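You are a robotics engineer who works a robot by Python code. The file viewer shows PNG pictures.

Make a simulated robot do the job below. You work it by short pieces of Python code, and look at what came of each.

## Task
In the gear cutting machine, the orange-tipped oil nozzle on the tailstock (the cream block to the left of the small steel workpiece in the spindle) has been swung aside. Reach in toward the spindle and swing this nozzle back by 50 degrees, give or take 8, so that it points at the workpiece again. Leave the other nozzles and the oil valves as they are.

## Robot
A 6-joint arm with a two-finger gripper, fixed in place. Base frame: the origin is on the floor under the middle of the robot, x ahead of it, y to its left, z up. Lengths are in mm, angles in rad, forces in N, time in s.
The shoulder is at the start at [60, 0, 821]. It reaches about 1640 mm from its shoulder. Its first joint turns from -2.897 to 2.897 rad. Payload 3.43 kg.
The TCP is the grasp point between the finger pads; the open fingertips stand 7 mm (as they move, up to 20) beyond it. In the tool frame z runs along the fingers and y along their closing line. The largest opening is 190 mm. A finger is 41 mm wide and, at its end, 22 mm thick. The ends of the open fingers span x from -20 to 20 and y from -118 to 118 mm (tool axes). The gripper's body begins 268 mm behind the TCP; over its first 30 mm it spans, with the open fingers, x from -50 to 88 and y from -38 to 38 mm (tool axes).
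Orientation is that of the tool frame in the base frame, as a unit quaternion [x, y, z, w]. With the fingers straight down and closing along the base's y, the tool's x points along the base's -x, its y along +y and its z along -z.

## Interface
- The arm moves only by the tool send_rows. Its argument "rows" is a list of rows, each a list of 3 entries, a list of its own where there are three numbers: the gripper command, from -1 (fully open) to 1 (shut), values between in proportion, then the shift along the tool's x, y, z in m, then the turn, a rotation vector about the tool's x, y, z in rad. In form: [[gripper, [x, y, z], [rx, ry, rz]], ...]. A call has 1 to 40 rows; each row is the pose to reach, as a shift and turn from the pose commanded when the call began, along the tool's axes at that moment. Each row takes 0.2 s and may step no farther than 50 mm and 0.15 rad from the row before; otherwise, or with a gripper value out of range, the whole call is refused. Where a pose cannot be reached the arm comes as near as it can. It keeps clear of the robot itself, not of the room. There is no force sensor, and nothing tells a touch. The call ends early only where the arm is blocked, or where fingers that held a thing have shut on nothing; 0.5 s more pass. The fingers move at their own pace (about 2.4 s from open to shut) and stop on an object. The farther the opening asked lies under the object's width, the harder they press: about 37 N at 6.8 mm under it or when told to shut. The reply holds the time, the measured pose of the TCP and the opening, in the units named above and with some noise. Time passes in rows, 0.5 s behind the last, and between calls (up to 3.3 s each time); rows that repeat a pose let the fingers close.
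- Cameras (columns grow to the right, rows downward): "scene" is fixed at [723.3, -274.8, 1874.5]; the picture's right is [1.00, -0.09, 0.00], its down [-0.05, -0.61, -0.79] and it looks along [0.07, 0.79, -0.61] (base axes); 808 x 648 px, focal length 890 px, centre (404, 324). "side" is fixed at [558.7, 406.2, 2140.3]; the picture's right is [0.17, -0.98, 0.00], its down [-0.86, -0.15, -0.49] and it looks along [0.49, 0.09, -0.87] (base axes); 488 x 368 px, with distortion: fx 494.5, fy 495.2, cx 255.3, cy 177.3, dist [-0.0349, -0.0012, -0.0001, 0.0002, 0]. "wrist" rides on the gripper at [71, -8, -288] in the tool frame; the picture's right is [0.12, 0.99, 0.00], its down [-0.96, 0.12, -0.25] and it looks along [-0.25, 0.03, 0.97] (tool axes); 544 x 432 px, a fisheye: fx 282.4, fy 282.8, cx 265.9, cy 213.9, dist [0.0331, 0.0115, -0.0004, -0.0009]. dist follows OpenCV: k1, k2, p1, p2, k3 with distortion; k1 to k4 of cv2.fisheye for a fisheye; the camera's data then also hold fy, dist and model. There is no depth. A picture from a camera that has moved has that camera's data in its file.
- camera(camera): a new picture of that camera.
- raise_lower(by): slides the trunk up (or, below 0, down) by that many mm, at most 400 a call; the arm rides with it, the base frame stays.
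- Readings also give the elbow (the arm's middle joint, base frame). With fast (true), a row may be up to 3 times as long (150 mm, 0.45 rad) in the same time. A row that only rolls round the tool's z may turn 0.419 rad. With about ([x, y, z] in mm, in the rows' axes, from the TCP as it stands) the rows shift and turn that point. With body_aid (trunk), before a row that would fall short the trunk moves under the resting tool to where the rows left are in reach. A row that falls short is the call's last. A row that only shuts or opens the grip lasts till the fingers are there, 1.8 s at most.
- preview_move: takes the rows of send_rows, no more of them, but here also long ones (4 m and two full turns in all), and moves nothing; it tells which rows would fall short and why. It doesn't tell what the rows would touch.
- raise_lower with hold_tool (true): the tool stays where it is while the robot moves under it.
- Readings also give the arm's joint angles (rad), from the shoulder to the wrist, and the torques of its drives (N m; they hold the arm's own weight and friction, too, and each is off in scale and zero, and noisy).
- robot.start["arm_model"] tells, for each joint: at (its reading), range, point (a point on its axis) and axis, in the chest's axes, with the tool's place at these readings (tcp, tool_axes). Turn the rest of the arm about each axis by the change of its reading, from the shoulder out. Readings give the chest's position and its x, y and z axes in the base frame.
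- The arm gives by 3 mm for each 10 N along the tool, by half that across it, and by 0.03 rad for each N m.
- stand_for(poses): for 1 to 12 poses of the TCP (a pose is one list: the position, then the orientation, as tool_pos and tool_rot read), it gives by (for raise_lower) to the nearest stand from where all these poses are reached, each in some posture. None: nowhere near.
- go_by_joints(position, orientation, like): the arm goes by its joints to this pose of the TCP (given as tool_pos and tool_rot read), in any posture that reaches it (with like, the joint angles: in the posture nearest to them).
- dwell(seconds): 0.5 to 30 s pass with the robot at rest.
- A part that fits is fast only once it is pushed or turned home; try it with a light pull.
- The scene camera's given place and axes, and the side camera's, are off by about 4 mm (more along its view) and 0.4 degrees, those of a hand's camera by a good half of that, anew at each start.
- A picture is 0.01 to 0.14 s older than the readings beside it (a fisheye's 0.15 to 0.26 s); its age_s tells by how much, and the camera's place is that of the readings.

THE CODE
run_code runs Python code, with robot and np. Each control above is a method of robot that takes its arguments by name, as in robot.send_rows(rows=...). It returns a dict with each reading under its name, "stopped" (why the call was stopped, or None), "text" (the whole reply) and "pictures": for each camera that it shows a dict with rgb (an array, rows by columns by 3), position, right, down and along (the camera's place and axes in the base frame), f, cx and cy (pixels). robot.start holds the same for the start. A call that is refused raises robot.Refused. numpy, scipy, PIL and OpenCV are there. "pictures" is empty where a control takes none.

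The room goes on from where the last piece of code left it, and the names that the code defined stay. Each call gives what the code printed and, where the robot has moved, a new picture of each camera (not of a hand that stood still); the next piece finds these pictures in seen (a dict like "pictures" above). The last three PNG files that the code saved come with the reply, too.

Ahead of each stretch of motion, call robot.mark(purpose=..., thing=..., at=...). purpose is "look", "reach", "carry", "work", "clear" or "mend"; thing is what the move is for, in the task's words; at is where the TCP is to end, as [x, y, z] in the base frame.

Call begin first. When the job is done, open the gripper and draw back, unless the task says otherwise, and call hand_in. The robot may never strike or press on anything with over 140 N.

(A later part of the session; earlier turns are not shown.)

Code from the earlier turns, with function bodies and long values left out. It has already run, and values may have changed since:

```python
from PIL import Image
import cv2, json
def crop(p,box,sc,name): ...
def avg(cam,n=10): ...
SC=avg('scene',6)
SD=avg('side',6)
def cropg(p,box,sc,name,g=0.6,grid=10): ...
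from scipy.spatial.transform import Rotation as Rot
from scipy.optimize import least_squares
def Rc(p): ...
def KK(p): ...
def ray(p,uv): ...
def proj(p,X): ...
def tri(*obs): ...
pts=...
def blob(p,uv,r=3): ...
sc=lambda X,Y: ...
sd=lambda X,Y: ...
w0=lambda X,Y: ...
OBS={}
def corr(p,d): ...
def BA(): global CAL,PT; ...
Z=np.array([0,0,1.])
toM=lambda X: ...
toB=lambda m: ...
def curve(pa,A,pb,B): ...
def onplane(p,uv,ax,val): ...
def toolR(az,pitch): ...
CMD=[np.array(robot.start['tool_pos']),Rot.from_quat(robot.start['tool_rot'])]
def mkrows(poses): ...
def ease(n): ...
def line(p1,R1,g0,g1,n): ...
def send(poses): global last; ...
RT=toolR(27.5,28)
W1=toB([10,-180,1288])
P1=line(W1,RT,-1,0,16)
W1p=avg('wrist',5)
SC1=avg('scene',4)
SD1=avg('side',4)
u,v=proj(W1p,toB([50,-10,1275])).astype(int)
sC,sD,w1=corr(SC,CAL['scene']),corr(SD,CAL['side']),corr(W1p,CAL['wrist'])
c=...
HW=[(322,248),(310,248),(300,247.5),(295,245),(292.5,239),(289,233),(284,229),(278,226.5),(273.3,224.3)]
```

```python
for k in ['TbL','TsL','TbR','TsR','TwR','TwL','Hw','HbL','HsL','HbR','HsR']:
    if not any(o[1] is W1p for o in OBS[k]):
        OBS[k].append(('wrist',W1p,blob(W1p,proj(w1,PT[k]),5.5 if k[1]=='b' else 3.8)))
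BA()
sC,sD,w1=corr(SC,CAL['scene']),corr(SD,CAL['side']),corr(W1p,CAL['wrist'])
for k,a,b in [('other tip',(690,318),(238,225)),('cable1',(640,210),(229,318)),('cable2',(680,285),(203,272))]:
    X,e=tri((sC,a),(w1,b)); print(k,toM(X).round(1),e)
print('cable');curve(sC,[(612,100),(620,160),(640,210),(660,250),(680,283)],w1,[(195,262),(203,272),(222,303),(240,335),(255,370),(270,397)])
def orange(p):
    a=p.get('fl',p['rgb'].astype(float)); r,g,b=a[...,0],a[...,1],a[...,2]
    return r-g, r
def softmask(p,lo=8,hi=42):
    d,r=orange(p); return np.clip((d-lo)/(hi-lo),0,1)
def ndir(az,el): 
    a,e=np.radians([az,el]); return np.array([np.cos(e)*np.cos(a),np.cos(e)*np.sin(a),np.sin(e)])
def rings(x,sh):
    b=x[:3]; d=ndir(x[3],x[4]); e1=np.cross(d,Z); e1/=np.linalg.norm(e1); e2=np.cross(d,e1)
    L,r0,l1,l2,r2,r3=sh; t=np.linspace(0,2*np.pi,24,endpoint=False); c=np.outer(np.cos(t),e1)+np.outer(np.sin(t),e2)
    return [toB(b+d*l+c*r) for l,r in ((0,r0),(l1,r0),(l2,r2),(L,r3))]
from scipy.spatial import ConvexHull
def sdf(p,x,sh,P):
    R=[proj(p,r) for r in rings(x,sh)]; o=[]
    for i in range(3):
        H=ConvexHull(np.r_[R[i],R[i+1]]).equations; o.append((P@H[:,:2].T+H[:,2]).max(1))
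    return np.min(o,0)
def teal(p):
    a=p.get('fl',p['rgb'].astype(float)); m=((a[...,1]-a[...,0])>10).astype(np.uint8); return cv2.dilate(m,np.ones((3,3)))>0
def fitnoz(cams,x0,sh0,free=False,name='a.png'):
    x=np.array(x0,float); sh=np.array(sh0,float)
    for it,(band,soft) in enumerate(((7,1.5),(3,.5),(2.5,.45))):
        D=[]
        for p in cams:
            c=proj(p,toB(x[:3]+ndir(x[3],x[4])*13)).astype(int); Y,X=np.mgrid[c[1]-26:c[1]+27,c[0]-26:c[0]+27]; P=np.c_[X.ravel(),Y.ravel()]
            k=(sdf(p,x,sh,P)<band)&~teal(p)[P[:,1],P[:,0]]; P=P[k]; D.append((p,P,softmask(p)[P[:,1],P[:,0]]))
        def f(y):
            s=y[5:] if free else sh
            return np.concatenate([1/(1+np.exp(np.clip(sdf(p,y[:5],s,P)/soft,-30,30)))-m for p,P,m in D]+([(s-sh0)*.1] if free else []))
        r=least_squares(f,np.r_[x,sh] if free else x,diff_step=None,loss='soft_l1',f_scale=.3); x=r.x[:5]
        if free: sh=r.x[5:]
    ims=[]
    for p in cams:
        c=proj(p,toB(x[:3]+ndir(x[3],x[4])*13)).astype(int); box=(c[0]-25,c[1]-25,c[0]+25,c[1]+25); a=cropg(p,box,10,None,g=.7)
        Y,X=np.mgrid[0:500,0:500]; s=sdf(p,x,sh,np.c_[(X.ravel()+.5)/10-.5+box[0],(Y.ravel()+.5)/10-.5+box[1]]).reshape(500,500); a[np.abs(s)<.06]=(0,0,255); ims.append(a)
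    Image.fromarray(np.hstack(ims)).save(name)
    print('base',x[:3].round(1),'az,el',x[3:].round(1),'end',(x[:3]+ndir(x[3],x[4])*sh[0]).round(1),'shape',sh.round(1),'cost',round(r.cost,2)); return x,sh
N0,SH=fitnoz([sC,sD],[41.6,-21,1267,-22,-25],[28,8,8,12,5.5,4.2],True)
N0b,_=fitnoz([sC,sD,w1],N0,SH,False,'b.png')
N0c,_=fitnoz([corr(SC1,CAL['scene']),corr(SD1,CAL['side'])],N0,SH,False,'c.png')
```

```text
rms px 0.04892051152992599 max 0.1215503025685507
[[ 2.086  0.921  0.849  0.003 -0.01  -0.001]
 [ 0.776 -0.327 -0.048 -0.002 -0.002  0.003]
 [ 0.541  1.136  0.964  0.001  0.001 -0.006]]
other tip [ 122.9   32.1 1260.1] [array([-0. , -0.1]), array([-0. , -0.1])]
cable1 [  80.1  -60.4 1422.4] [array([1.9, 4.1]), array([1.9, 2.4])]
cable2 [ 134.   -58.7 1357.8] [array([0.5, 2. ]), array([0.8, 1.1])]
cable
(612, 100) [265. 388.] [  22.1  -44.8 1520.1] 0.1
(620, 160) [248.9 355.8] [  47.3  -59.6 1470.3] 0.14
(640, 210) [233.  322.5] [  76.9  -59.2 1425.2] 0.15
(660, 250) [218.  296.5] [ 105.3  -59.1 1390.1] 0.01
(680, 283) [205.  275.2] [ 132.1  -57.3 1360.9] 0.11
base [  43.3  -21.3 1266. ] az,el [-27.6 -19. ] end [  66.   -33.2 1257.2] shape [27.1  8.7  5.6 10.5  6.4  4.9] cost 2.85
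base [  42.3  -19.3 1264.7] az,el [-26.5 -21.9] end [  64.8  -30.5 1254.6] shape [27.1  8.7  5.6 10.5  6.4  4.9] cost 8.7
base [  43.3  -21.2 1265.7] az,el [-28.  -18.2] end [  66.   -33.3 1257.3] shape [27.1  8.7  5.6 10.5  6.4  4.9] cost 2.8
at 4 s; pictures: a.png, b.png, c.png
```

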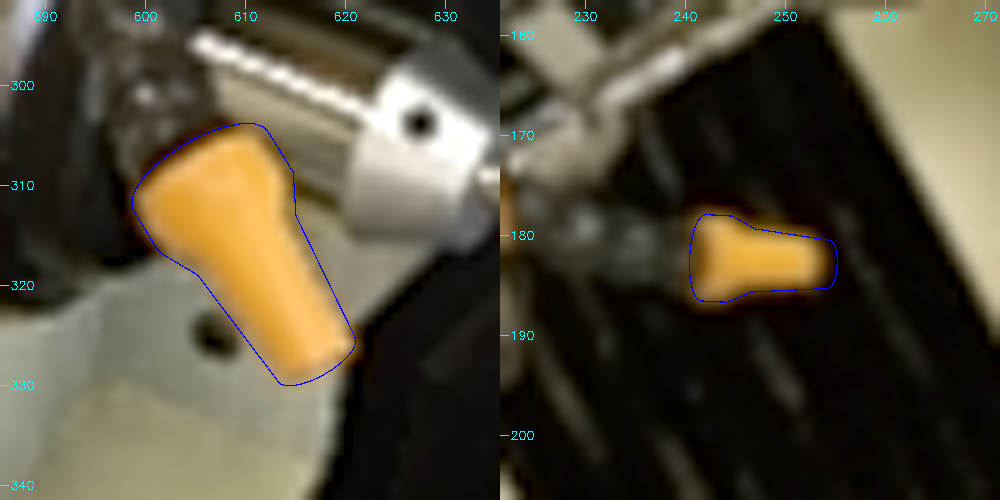

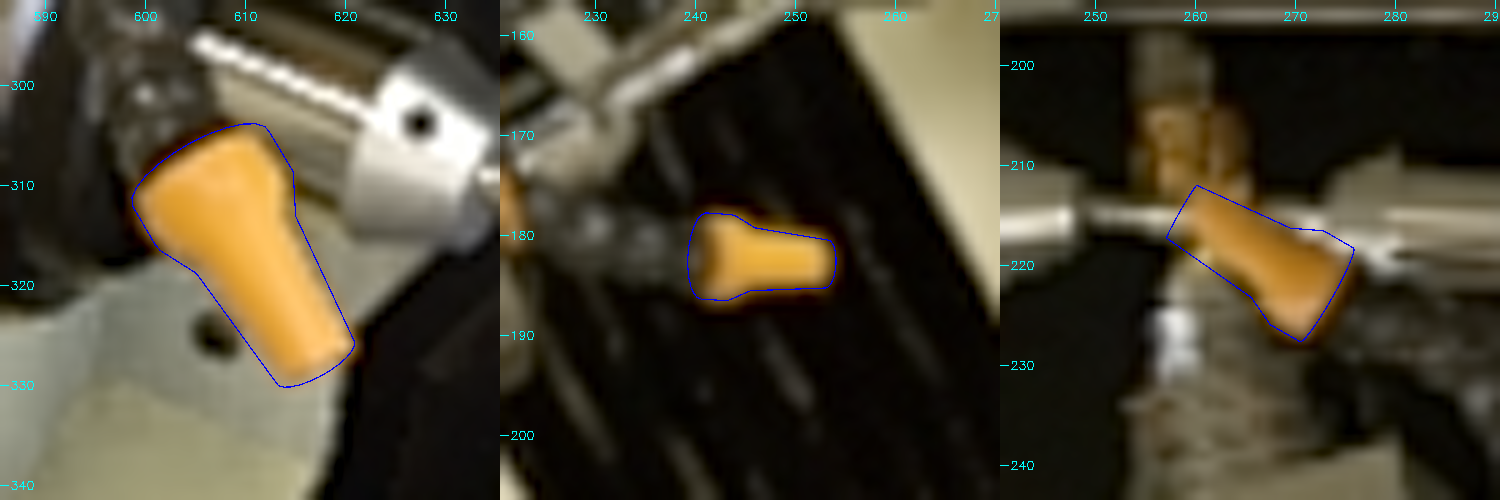

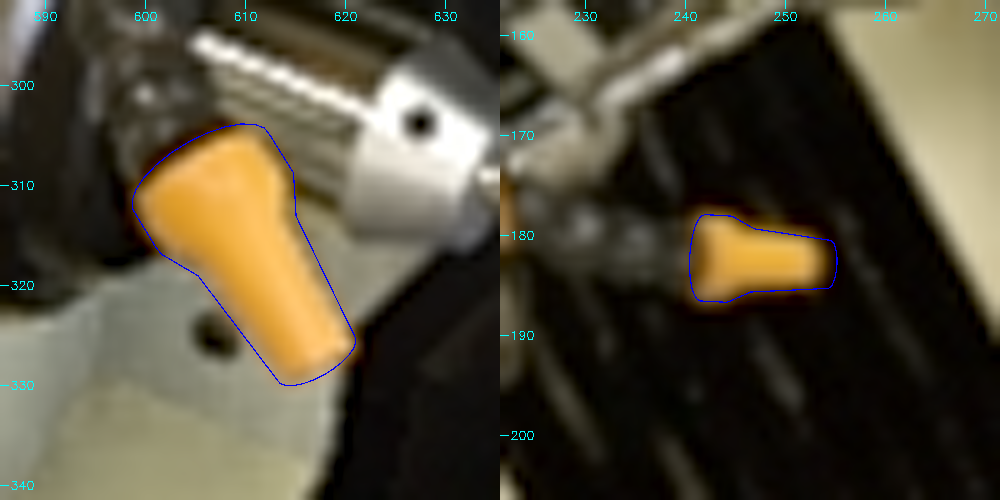

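```python
W2=toB([49.5,-67,1260])
robot.mark(purpose='reach',thing='orange-tipped oil nozzle on the tailstock',at=W2.round(1).tolist())
P2=[(min(1,.25*(i+1)),p,R) for i,(g,p,R) in enumerate(line(W2,RT,0,1,9))]
send(P2)
def look(n=4):
    global Wn,SCn,SDn
    Wn=corr(avg('wrist',3),CAL['wrist']); SCn=corr(avg('scene',n),CAL['scene']); SDn=corr(avg('side',n),CAL['side'])
    a=cropg(SCn,(540,230,700,380),5,None,g=.65); b=cropg(SDn,(200,145,280,220),10,None,g=.65)
    Image.fromarray(np.hstack([a,b])).save('a.png')
    cropg(Wn,(200,150,350,290),6,'b.png',g=.6)
    return SCn,SDn,Wn
L2=look()
```

```text
time: 6.0
tool_pos: [1009.8, 477.5, 1261.3]
tool_rot: [-0.206, 0.834, 0.122, 0.498]
finger_gap: 0.0
joint angles: [-0.457, 0.195, 0.0, 1.56, 0.065, 0.307, -0.073]
joint torques: [0.65, -41.6, -1.52, -27.04, -0.06, -0.87, -0.09]
elbow: [224.2, 83.0, 1506.2]
joints allow a turn about the tool's z of: [3.142, -2.967]
trunk travel left (down, up): [-196.0, 44.0]
chest position: [0.3, 0.6, 820.7]
chest axes: [[1.0, 0.0, -0.0001], [0.0, 1.0, -0.0001], [0.0001, 0.0001, 1.0]]
stopped None M [  50.842  -65.767 1261.3  ] err [ 1.821 -0.07   1.3  ] [-0.002  0.006 -0.003]
at 6 s; pictures: scene, wrist, side, a.png, b.png
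```

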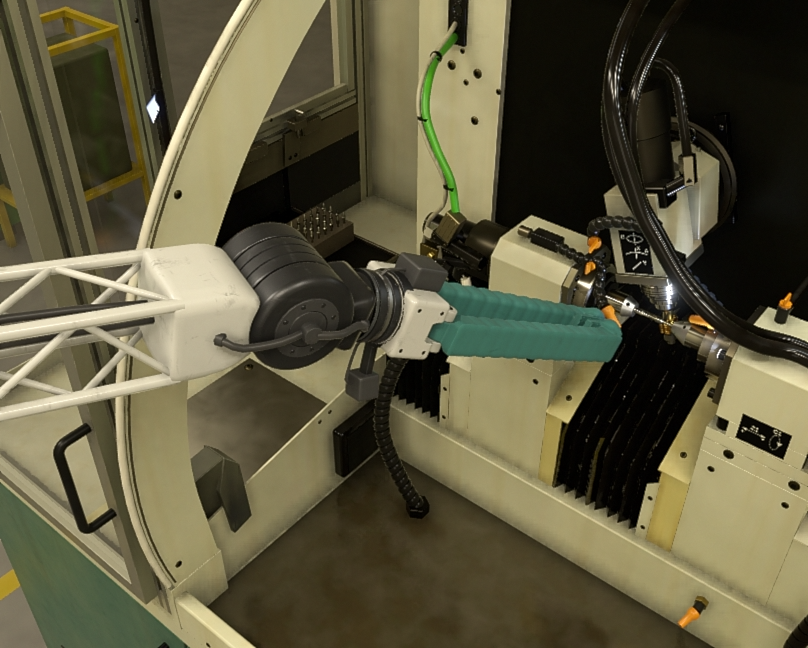

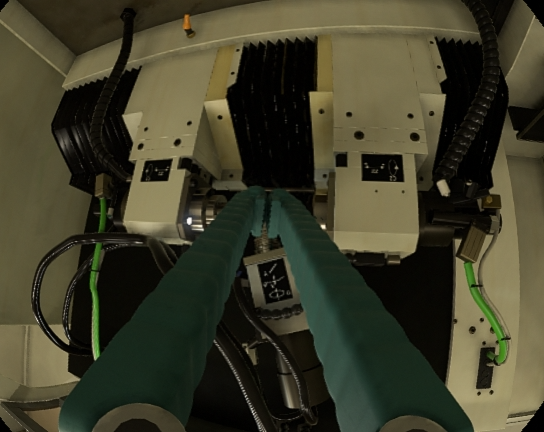

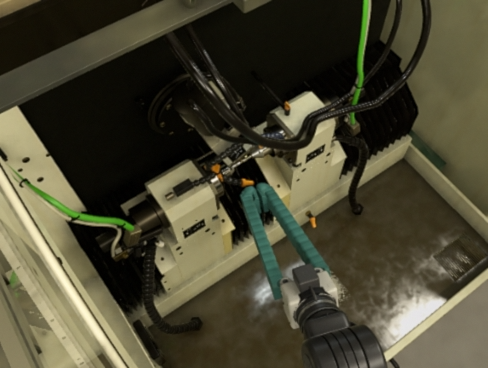

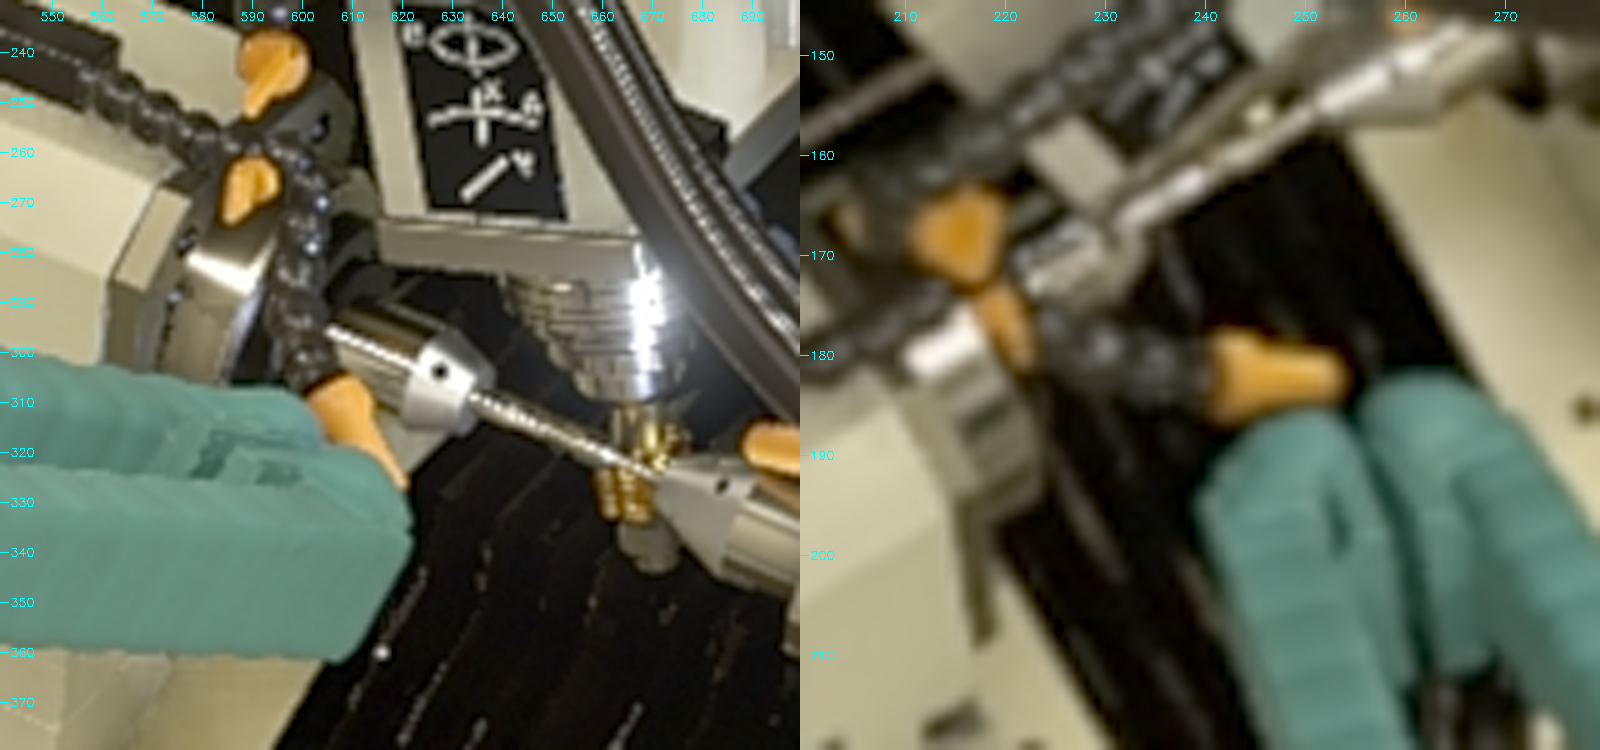

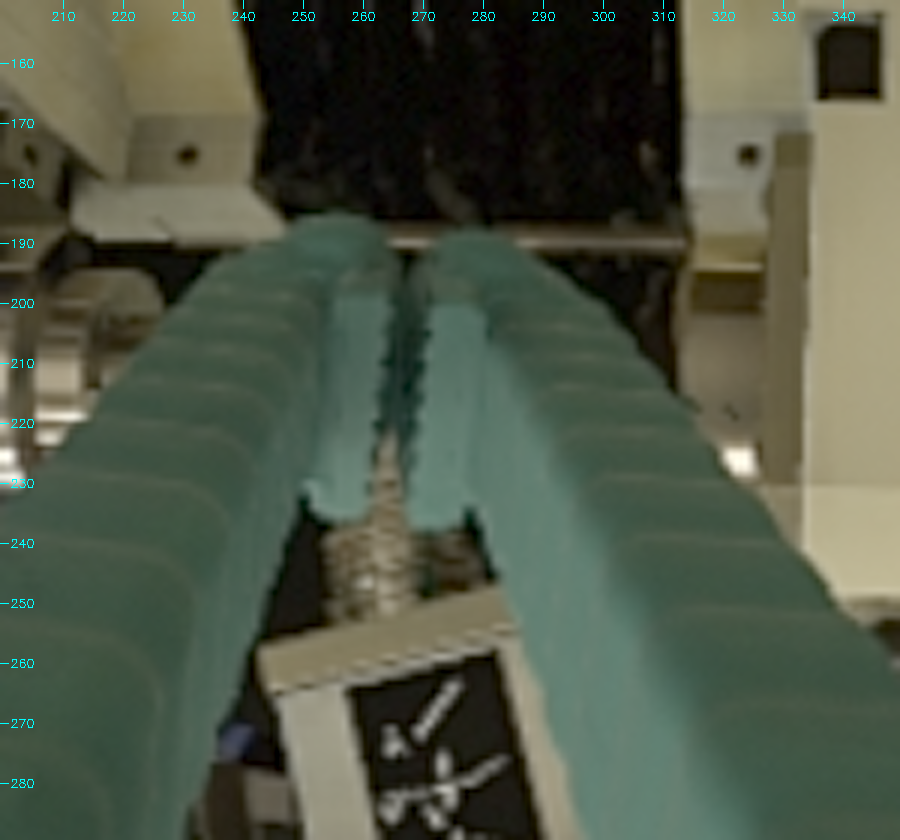

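```python
def fsd(p,P,tp,tR,par):
    dx,dy,zc,yc,r,hl=par; o=[]
    for sg in (1,-1):
        A=tp+tR.apply([dx-hl,dy+sg*yc,zc]); B=tp+tR.apply([dx+hl,dy+sg*yc,zc]); a,b=proj(p,A),proj(p,B)
        t=np.clip((P-a)@(b-a)/((b-a)@(b-a)),0,1); rr=r*p['f']/((A-p['position'])@p['along'])
        o.append(np.linalg.norm(P-a-t[:,None]*(b-a),axis=1)-rr)
    return o
def overlay(cams,par,name='a.png'):
    tp,tR=np.array(last['tool_pos']),Rot.from_quat(last['tool_rot']); ims=[]
    for p,h in zip(cams,(45,25,45)):
        c=proj(p,tp).astype(int); box=(c[0]-h,c[1]-h,c[0]+h,c[1]+h); s_=int(round(280/h)); a=cropg(p,box,s_,None,g=.7); n=a.shape[0]
        Y,X=np.mgrid[0:n,0:n]; P=np.c_[(X.ravel()+.5)/s_-.5+box[0],(Y.ravel()+.5)/s_-.5+box[1]]
        for s in fsd(p,P,tp,tR,par): a[np.abs(s.reshape(n,n))<.6/s_]=(255,0,0)
        ims.append(cv2.resize(a,(550,550)))
    Image.fromarray(np.hstack(ims)).save(name)
overlay(L2,[0,0,10,11,9.5,12])
tp,tR=np.array(last['tool_pos']),Rot.from_quat(last['tool_rot'])
print(toM(tp+tR.apply([-12,11,10])),toM(tp+tR.apply([-12,-11,10])))
```

```text
[  44.718  -48.624 1267.097] [  65.693  -55.259 1267.133]
at 6 s; pictures: a.png
```

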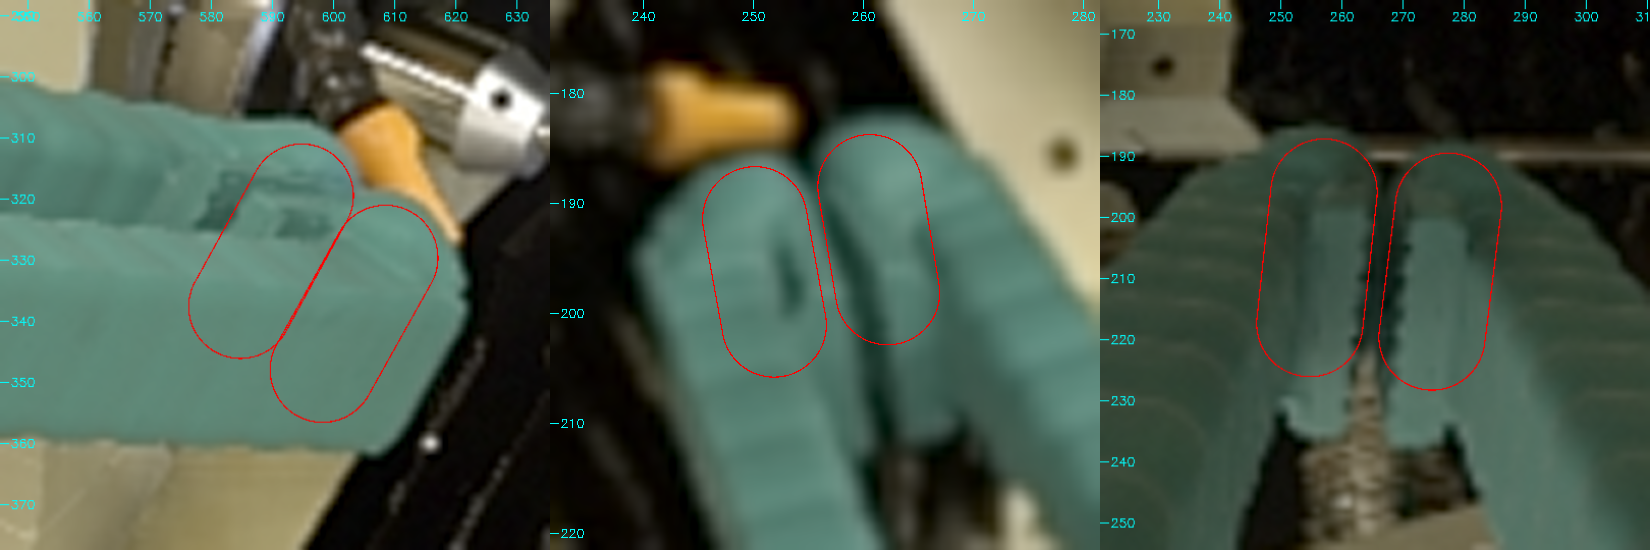

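```python
PIV=np.array([8.,10]); C0=np.array([46.5,-40.]); OFF=np.array([6.,-17.3])
def r2(a): a=np.radians(a); return np.array([[np.cos(a),-np.sin(a)],[np.sin(a),np.cos(a)]])
def tcp_at(a,z=1259.5): return toB(np.r_[PIV+r2(a)@(C0-PIV)+OFF-[1,1],z])
A=[0,4,8,12,16,20,24,27]
P3=[(1,(CMD[0]+tcp_at(0))/2,RT)]+[(1,tcp_at(a),RT) for a in A]
print([toM(p[1]).round(1) for p in P3])
robot.mark(purpose='work',thing='orange-tipped oil nozzle on the tailstock',at=P3[-1][1].round(1).tolist())
send(P3); L3=look()
g=np.r_[PIV+r2(27)@(N0[:2]-PIV),N0[2],N0[3]+27,N0[4]]
N3,_=fitnoz(L3[:2],g,SH,False,'c.png')
```

```text
[array([  50.5,  -62.7, 1259.8]), array([  51.5,  -58.3, 1259.5]), array([  54.9,  -55.5, 1259.5]), array([  58.1,  -52.5, 1259.5]), array([  61.1,  -49.2, 1259.5]), array([  63.8,  -45.8, 1259.5]), array([  66.3,  -42.1, 1259.5]), array([  68.5,  -38.3, 1259.5]), array([  70. ,  -35.4, 1259.5])]
time: 8.3
tool_pos: [1044.7, 483.1, 1260.8]
tool_rot: [-0.205, 0.833, 0.122, 0.499]
finger_gap: 0.0
joint angles: [-0.445, 0.248, 0.0, 1.492, 0.096, 0.323, -0.108]
joint torques: [-1.7, -44.14, -1.53, -25.73, 0.3, -0.72, -0.13]
elbow: [256.9, 92.4, 1495.7]
joints allow a turn about the tool's z of: [3.142, -2.967]
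trunk travel left (down, up): [-196.0, 44.0]
chest position: [0.4, 0.6, 820.7]
chest axes: [[1.0, -0.0002, -0.0001], [0.0002, 1.0, -0.0001], [0.0001, 0.0001, 1.0]]
stopped None M [  71.683  -37.219 1260.8  ] err [-0.107 -2.494  1.3  ] [-0.001  0.003 -0.002]
base [  58.4   -7.5 1266.1] az,el [ 33.8 -35. ] end [  76.9    4.9 1250.5] shape [27.1  8.7  5.6 10.5  6.4  4.9] cost 2.83
at 8 s; pictures: scene, wrist, side, a.png, b.png, c.png
```

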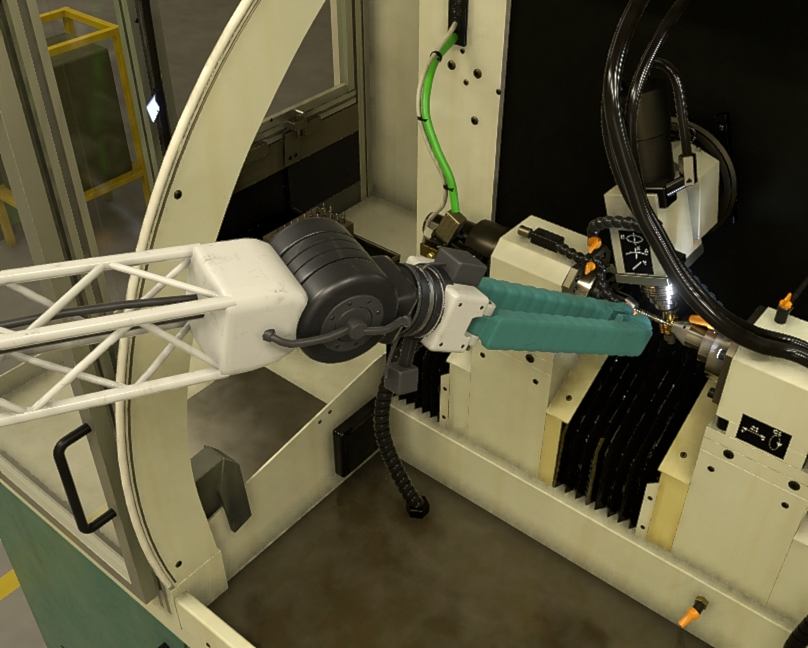

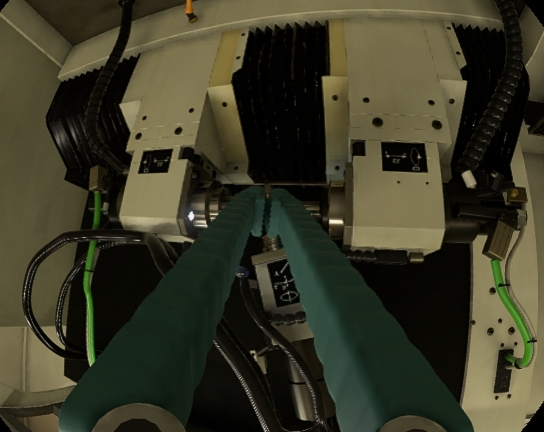

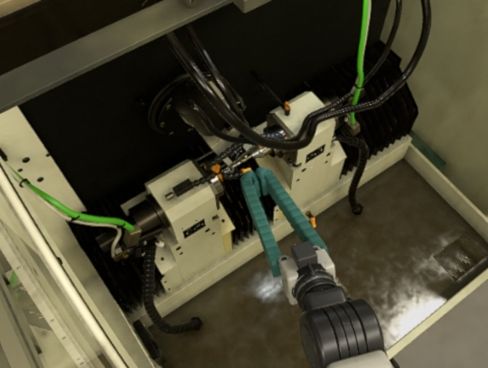

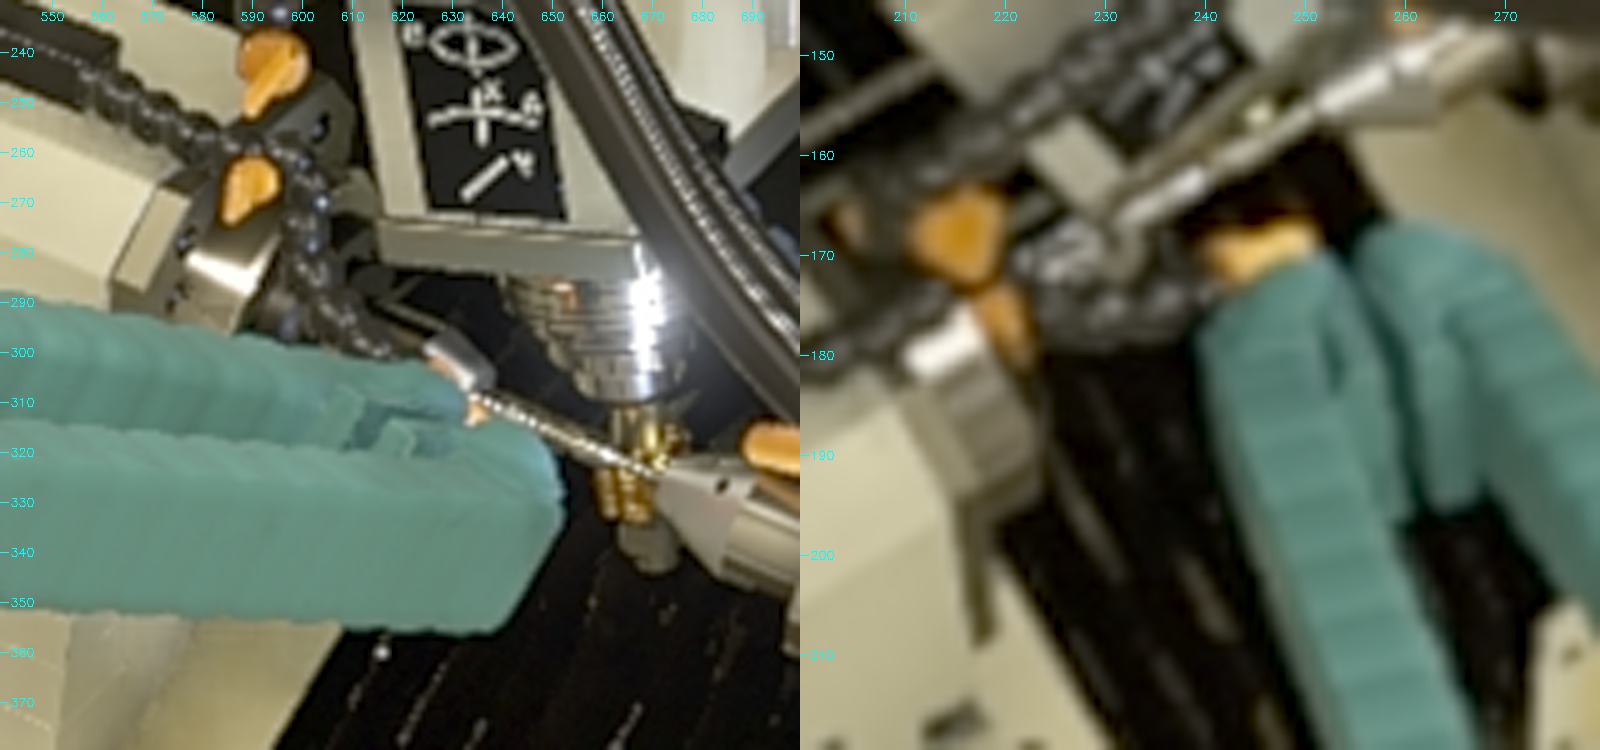

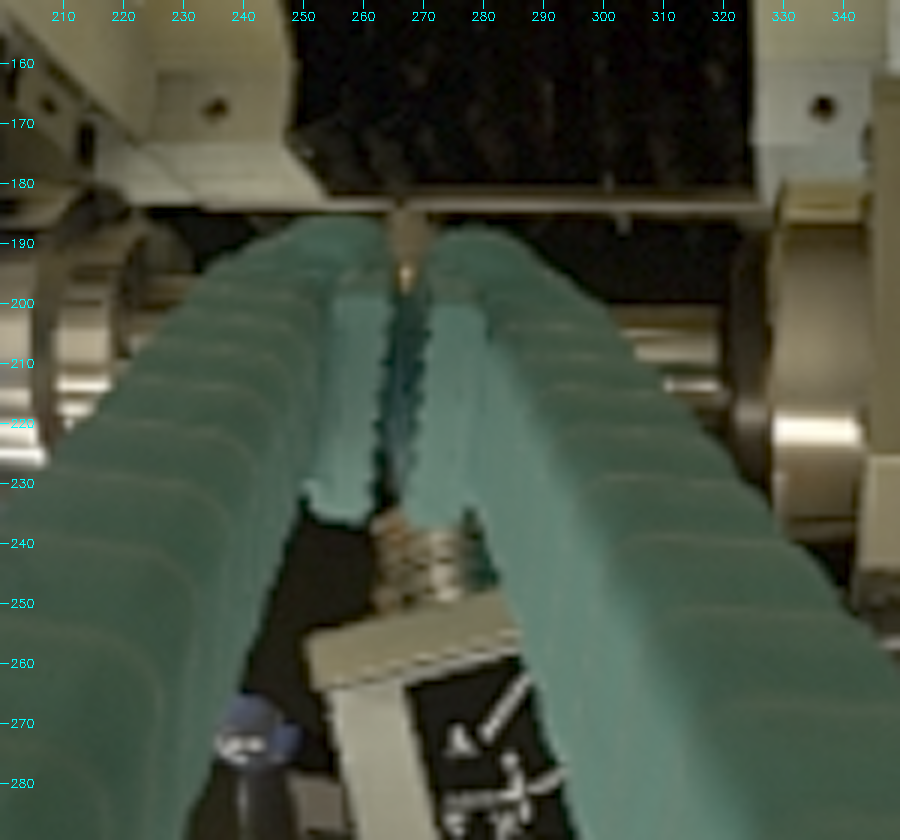

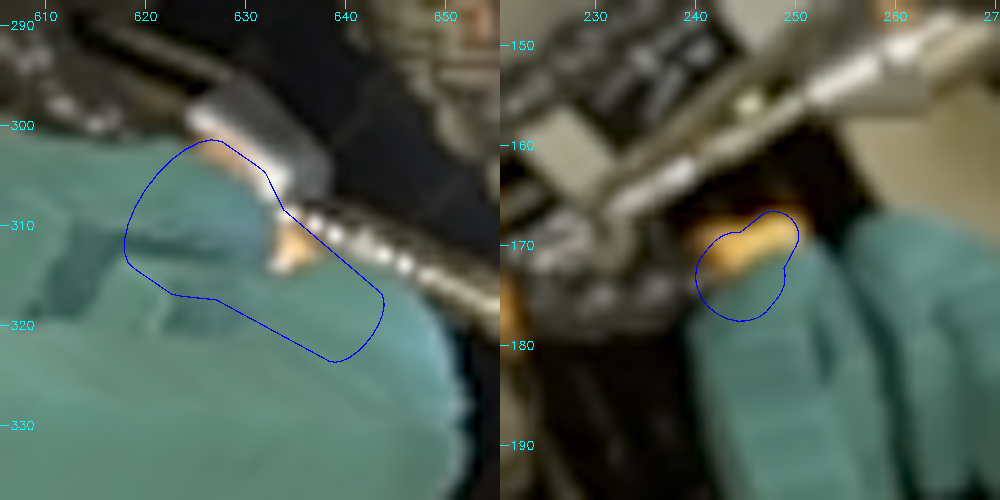

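```python
box=(575,245,645,320)
a=cropg(L2[0],box,8,None,g=.45); b=cropg(L3[0],box,8,None,g=.45)
dd={'rgb':L3[0]['rgb'],'fl':np.clip(np.abs(L3[0]['fl']-L2[0]['fl'])*5,0,255)}
Image.fromarray(np.hstack([a,b,cropg(dd,box,8,None,g=1)])).save('a.png')
box=(208,158,260,192)
a=cropg(L2[1],box,11,None,g=.45); b=cropg(L3[1],box,11,None,g=.45)
dd={'rgb':L3[1]['rgb'],'fl':np.clip(np.abs(L3[1]['fl']-L2[1]['fl'])*5,0,255)}
Image.fromarray(np.hstack([a,b,cropg(dd,box,11,None,g=1)])).save('b.png')
NI=(N0+N0b)/2
HO=np.array([[10.6,14,1291.2],[13.7,13,1284.9],[17.3,6,1278.7],[23.5,-5,1273],[33,-15.6,1269.9],[41.8,-21,1266.9]])
def swung(piv,a):
    x=np.r_[piv+r2(a)@(NI[:2]-piv),NI[2],NI[3]+a,NI[4]]; h=np.c_[piv+(HO[:,:2]-piv)@r2(a).T,HO[:,2]]; return x,h
def show(L,cands,name):
    ims=[]
    for p,box,s_ in ((L[0],(580,255,680,335),8),(L[1],(210,150,260,190),16)):
        a=cropg(p,box,s_,None,g=.5); H,Wd=a.shape[:2]; Y,X=np.mgrid[0:H,0:Wd]; P=np.c_[(X.ravel()+.5)/s_-.5+box[0],(Y.ravel()+.5)/s_-.5+box[1]]
        for (piv,an),col in zip(cands,[(255,0,0),(0,0,255),(0,255,0),(255,0,255)]):
            x,h=swung(np.array(piv,float),an); a[np.abs(sdf(p,x,SH,P).reshape(H,Wd))<.6/s_]=col
            for q in proj(p,toB(h)): cv2.circle(a,tuple(int(t) for t in (q-box[:2]+.5)*s_),3,col,-1)
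        ims.append(a)
    Image.fromarray(np.hstack(ims)).save(name)
show(L3,[((8,10),27),((14,13),28)],'c.png')
```

```text
at 8 s; pictures: a.png, b.png, c.png
```

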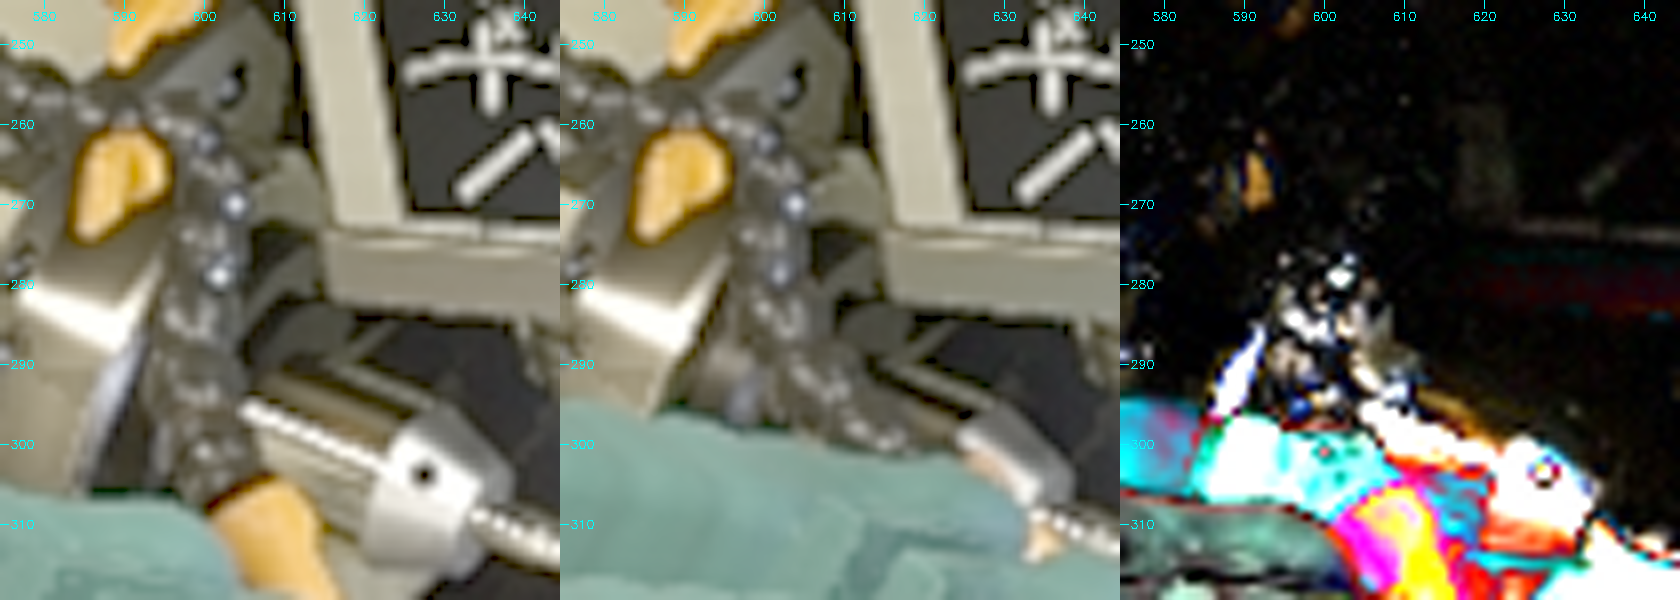

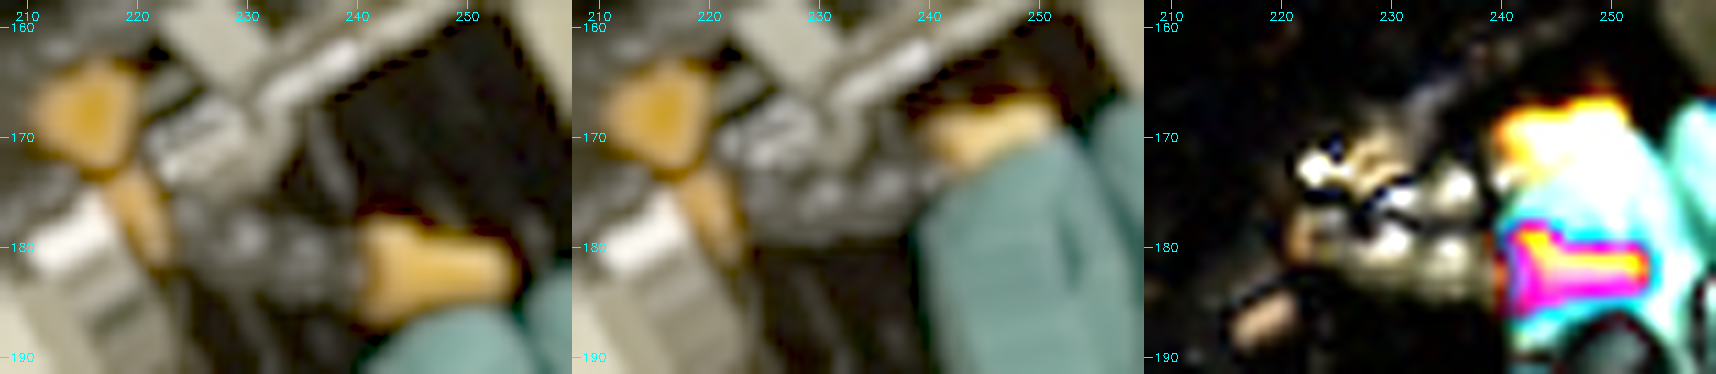

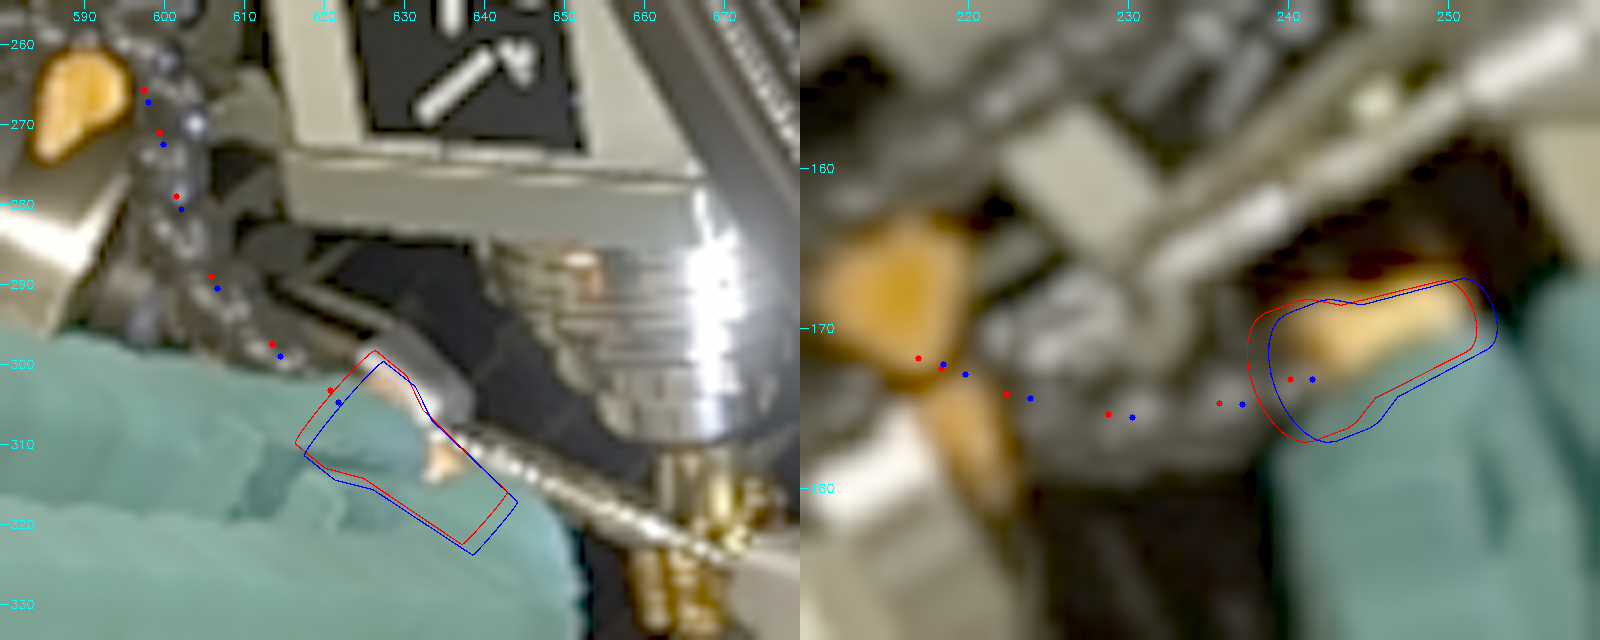

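```python
def sw3(x0,piv,rv):
    R=Rot.from_rotvec(np.radians(rv)); b=piv+R.apply(x0[:3]-piv); d=R.apply(ndir(x0[3],x0[4]))
    return np.r_[b,np.degrees(np.arctan2(d[1],d[0])),np.degrees(np.arcsin(d[2]))]
def fitsw(cams,x0,piv0,a0,sp=3,st=1e-3):
    y=np.r_[piv0[:2],0,0,a0]
    for band in (4,2.5):
        x=sw3(x0,np.r_[y[:2],piv0[2]],y[2:]); D=[]
        for p in cams:
            c=proj(p,toB(x[:3]+ndir(x[3],x[4])*13)).astype(int); Y,X=np.mgrid[c[1]-26:c[1]+27,c[0]-26:c[0]+27]; P=np.c_[X.ravel(),Y.ravel()]
            k=(sdf(p,x,SH,P)<band)&~(cv2.dilate(teal(p).astype(np.uint8),np.ones((3,3)))>0)[P[:,1],P[:,0]]; P=P[k]; D.append((p,P,softmask(p)[P[:,1],P[:,0]]))
        def f(y):
            x=sw3(x0,np.r_[y[:2],piv0[2]],y[2:])
            return np.concatenate([1/(1+np.exp(np.clip(sdf(p,x,SH,P)/.45,-30,30)))-m for p,P,m in D]+[.4*(y[:2]-piv0[:2])/sp,.4*y[2:4]/st])
        r=least_squares(f,y); y=r.x
    print(y.round(1),round(r.cost,2),sw3(x0,np.r_[y[:2],piv0[2]],y[2:]).round(1)); return y
for pv in ([14,13,1284],[15.5,9,1281],[16,4,1280]):
    for cams in ([L3[1]],L3[:2]): fitsw(cams,N0,np.array(pv,float),29,sp=.01)
fitsw(L3[:2],N0,np.array([15.5,9,1281]),29,sp=3)
fitsw(L3[:2],N0,np.array([15.5,9,1281]),29,sp=2,st=8)
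for a in (30,42,50,58):
    x=sw3(NI,np.array([15.5,9,1281]),[0,0,a]); d=ndir(x[3],x[4]); print(a,x.round(1),(x[:3]+d*27).round(1),'crosses v=32 at',(x[:3]+d*(32-x[1])/d[1]).round(1))
print(tri((L3[0],(610,294)),(L3[1],(231,175))))
overlay(L3,[0,0,10,11,9.5,12])
```

```text
[14.  13.  -0.  -0.  28.6] 2.3 [  56.1   -3.1 1266.     1.   -19. ]
[14.  13.   0.   0.  26.9] 3.79 [  55.6   -4.4 1266.    -0.7  -19. ]
[15.5  9.  -0.  -0.  30.6] 3.05 [  54.8   -3.  1266.     3.   -19. ]
[15.5  9.   0.   0.  28.8] 4.53 [  54.4   -4.2 1266.     1.2  -19. ]
[16.   4.  -0.  -0.  32.4] 4.76 [  52.6   -2.8 1266.     4.8  -19. ]
[16.   4.   0.  -0.  30.6] 6.28 [  52.4   -4.  1266.     3.   -19. ]
[18.1 13.2  0.   0.  28.5] 3.45 [  56.7   -5.1 1266.     1.   -19. ]
[18.2 12.1  1.9  1.9 31.2] 3.34 [  56.3   -3.2 1264.1    4.1  -21.1]
30 [  53.8   -2.7 1265.4    2.9  -20.4] [  79.1   -1.4 1255.9] crosses v=32 at [ 730.5   32.  1013.1]
42 [  55.4    5.5 1265.4   14.9  -20.4] [  79.8   12.  1255.9] crosses v=32 at [ 154.8   32.  1227.1]
50 [  55.5   11.1 1265.4   22.9  -20.4] [  78.8   20.9 1255.9] crosses v=32 at [ 104.9   32.  1245.4]
58 [  54.8   16.6 1265.4   30.9  -20.4] [  76.5   29.6 1255.9] crosses v=32 at [  80.5   32.  1254.2]
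(array([1047.454,  539.021, 1268.101]), [array([-0.1,  0. ]), array([ 0., -0.])])
at 8 s; pictures: a.png
```

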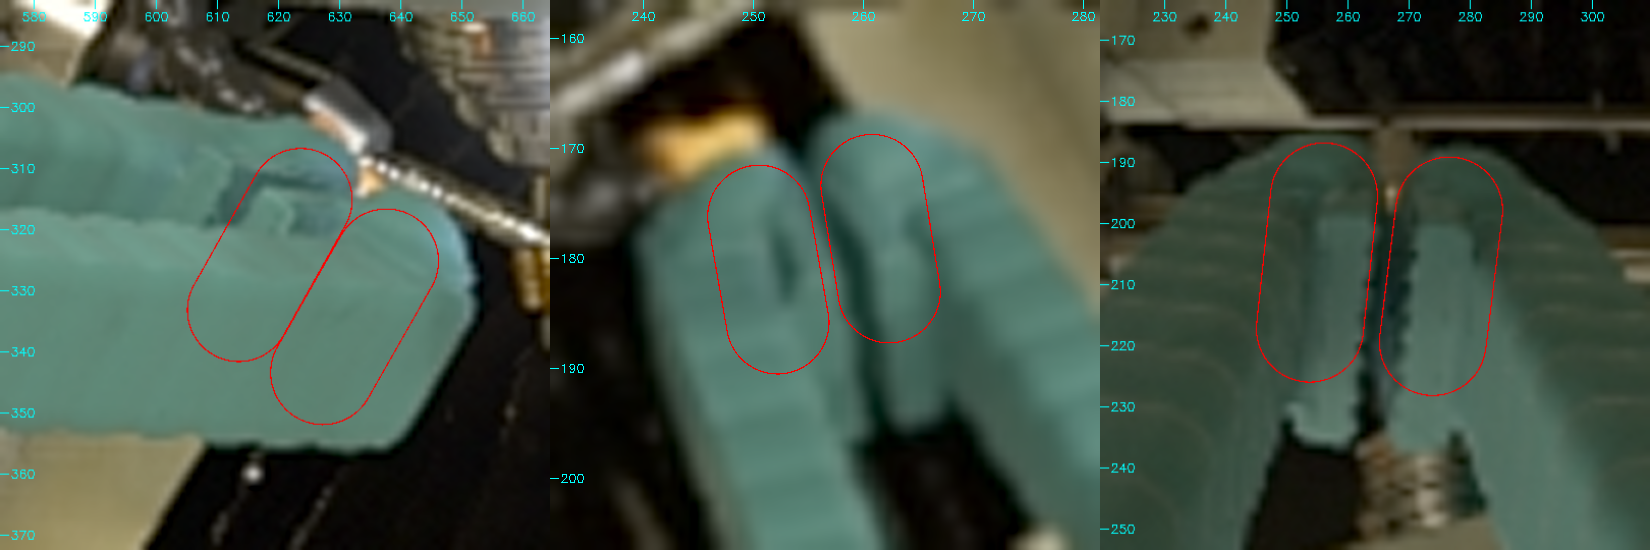

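```python
m0=toM(CMD[0])
P4=[(1,toB(m0+[3.5*(2*s-s*s),15.5*s,0]),RT) for s in ease(6)]
robot.mark(purpose='work',thing='orange-tipped oil nozzle on the tailstock',at=P4[-1][1].round(1).tolist())
send(P4); L4=look()
for pv in ([14,13,1284],[15.5,11.5,1282],[15.5,9,1281],[18,12,1281]):
    for cams in ([L4[1]],L4[:2]): y=fitsw(cams,N0,np.array(pv,float),49,sp=.01)
fitsw(L4[:2],N0,np.array([15.5,11,1281]),49,sp=3)
show(L4,[((15.5,11.5),50)],'c.png')
```

```text
time: 10.0
tool_pos: [1059.6, 494.1, 1261.1]
tool_rot: [-0.204, 0.833, 0.121, 0.5]
finger_gap: 0.0
joint angles: [-0.449, 0.271, 0.0, 1.457, 0.084, 0.335, -0.096]
joint torques: [-0.96, -46.77, -1.62, -26.56, 0.13, -0.98, -0.17]
elbow: [274.2, 103.0, 1489.0]
joints allow a turn about the tool's z of: [3.142, -2.967]
trunk travel left (down, up): [-196.0, 44.0]
chest position: [0.3, 0.6, 820.7]
chest axes: [[1.0, 0.0003, -0.0001], [-0.0003, 1.0, -0.0001], [0.0001, 0.0001, 1.0]]
stopped None M [  74.519  -18.917 1261.1  ] err [ 1.394 -0.037  1.6  ] [ 0.002  0.002 -0.002]
[14.  13.   0.   0.  46.3] 3.72 [  59.1   10.4 1266.    18.7  -19. ]
[14.  13.   0.   0.  45.8] 4.09 [  59.    10.1 1266.    18.3  -19. ]
[15.5 11.5  0.   0.  48.2] 3.6 [  58.5   10.3 1266.    20.7  -19. ]
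[15.5 11.5  0.   0.  47.6] 4.05 [  58.5    9.9 1266.    20.   -19. ]
[15.5  9.  -0.   0.  49.3] 3.53 [  56.6   10.2 1266.    21.7  -19. ]
[15.5  9.   0.   0.  48.8] 4.09 [  56.6    9.9 1266.    21.2  -19. ]
[18.  12.   0.   0.  50.2] 3.69 [  59.8   10.1 1266.    22.6  -19. ]
[18.  12.   0.   0.  49.2] 4.28 [  59.8    9.3 1266.    21.6  -19. ]
[20.8  6.7  0.   0.  54.4] 3.83 [  56.7    8.6 1266.    26.8  -19. ]
at 10 s; pictures: scene, wrist, side, a.png, b.png, c.png
```

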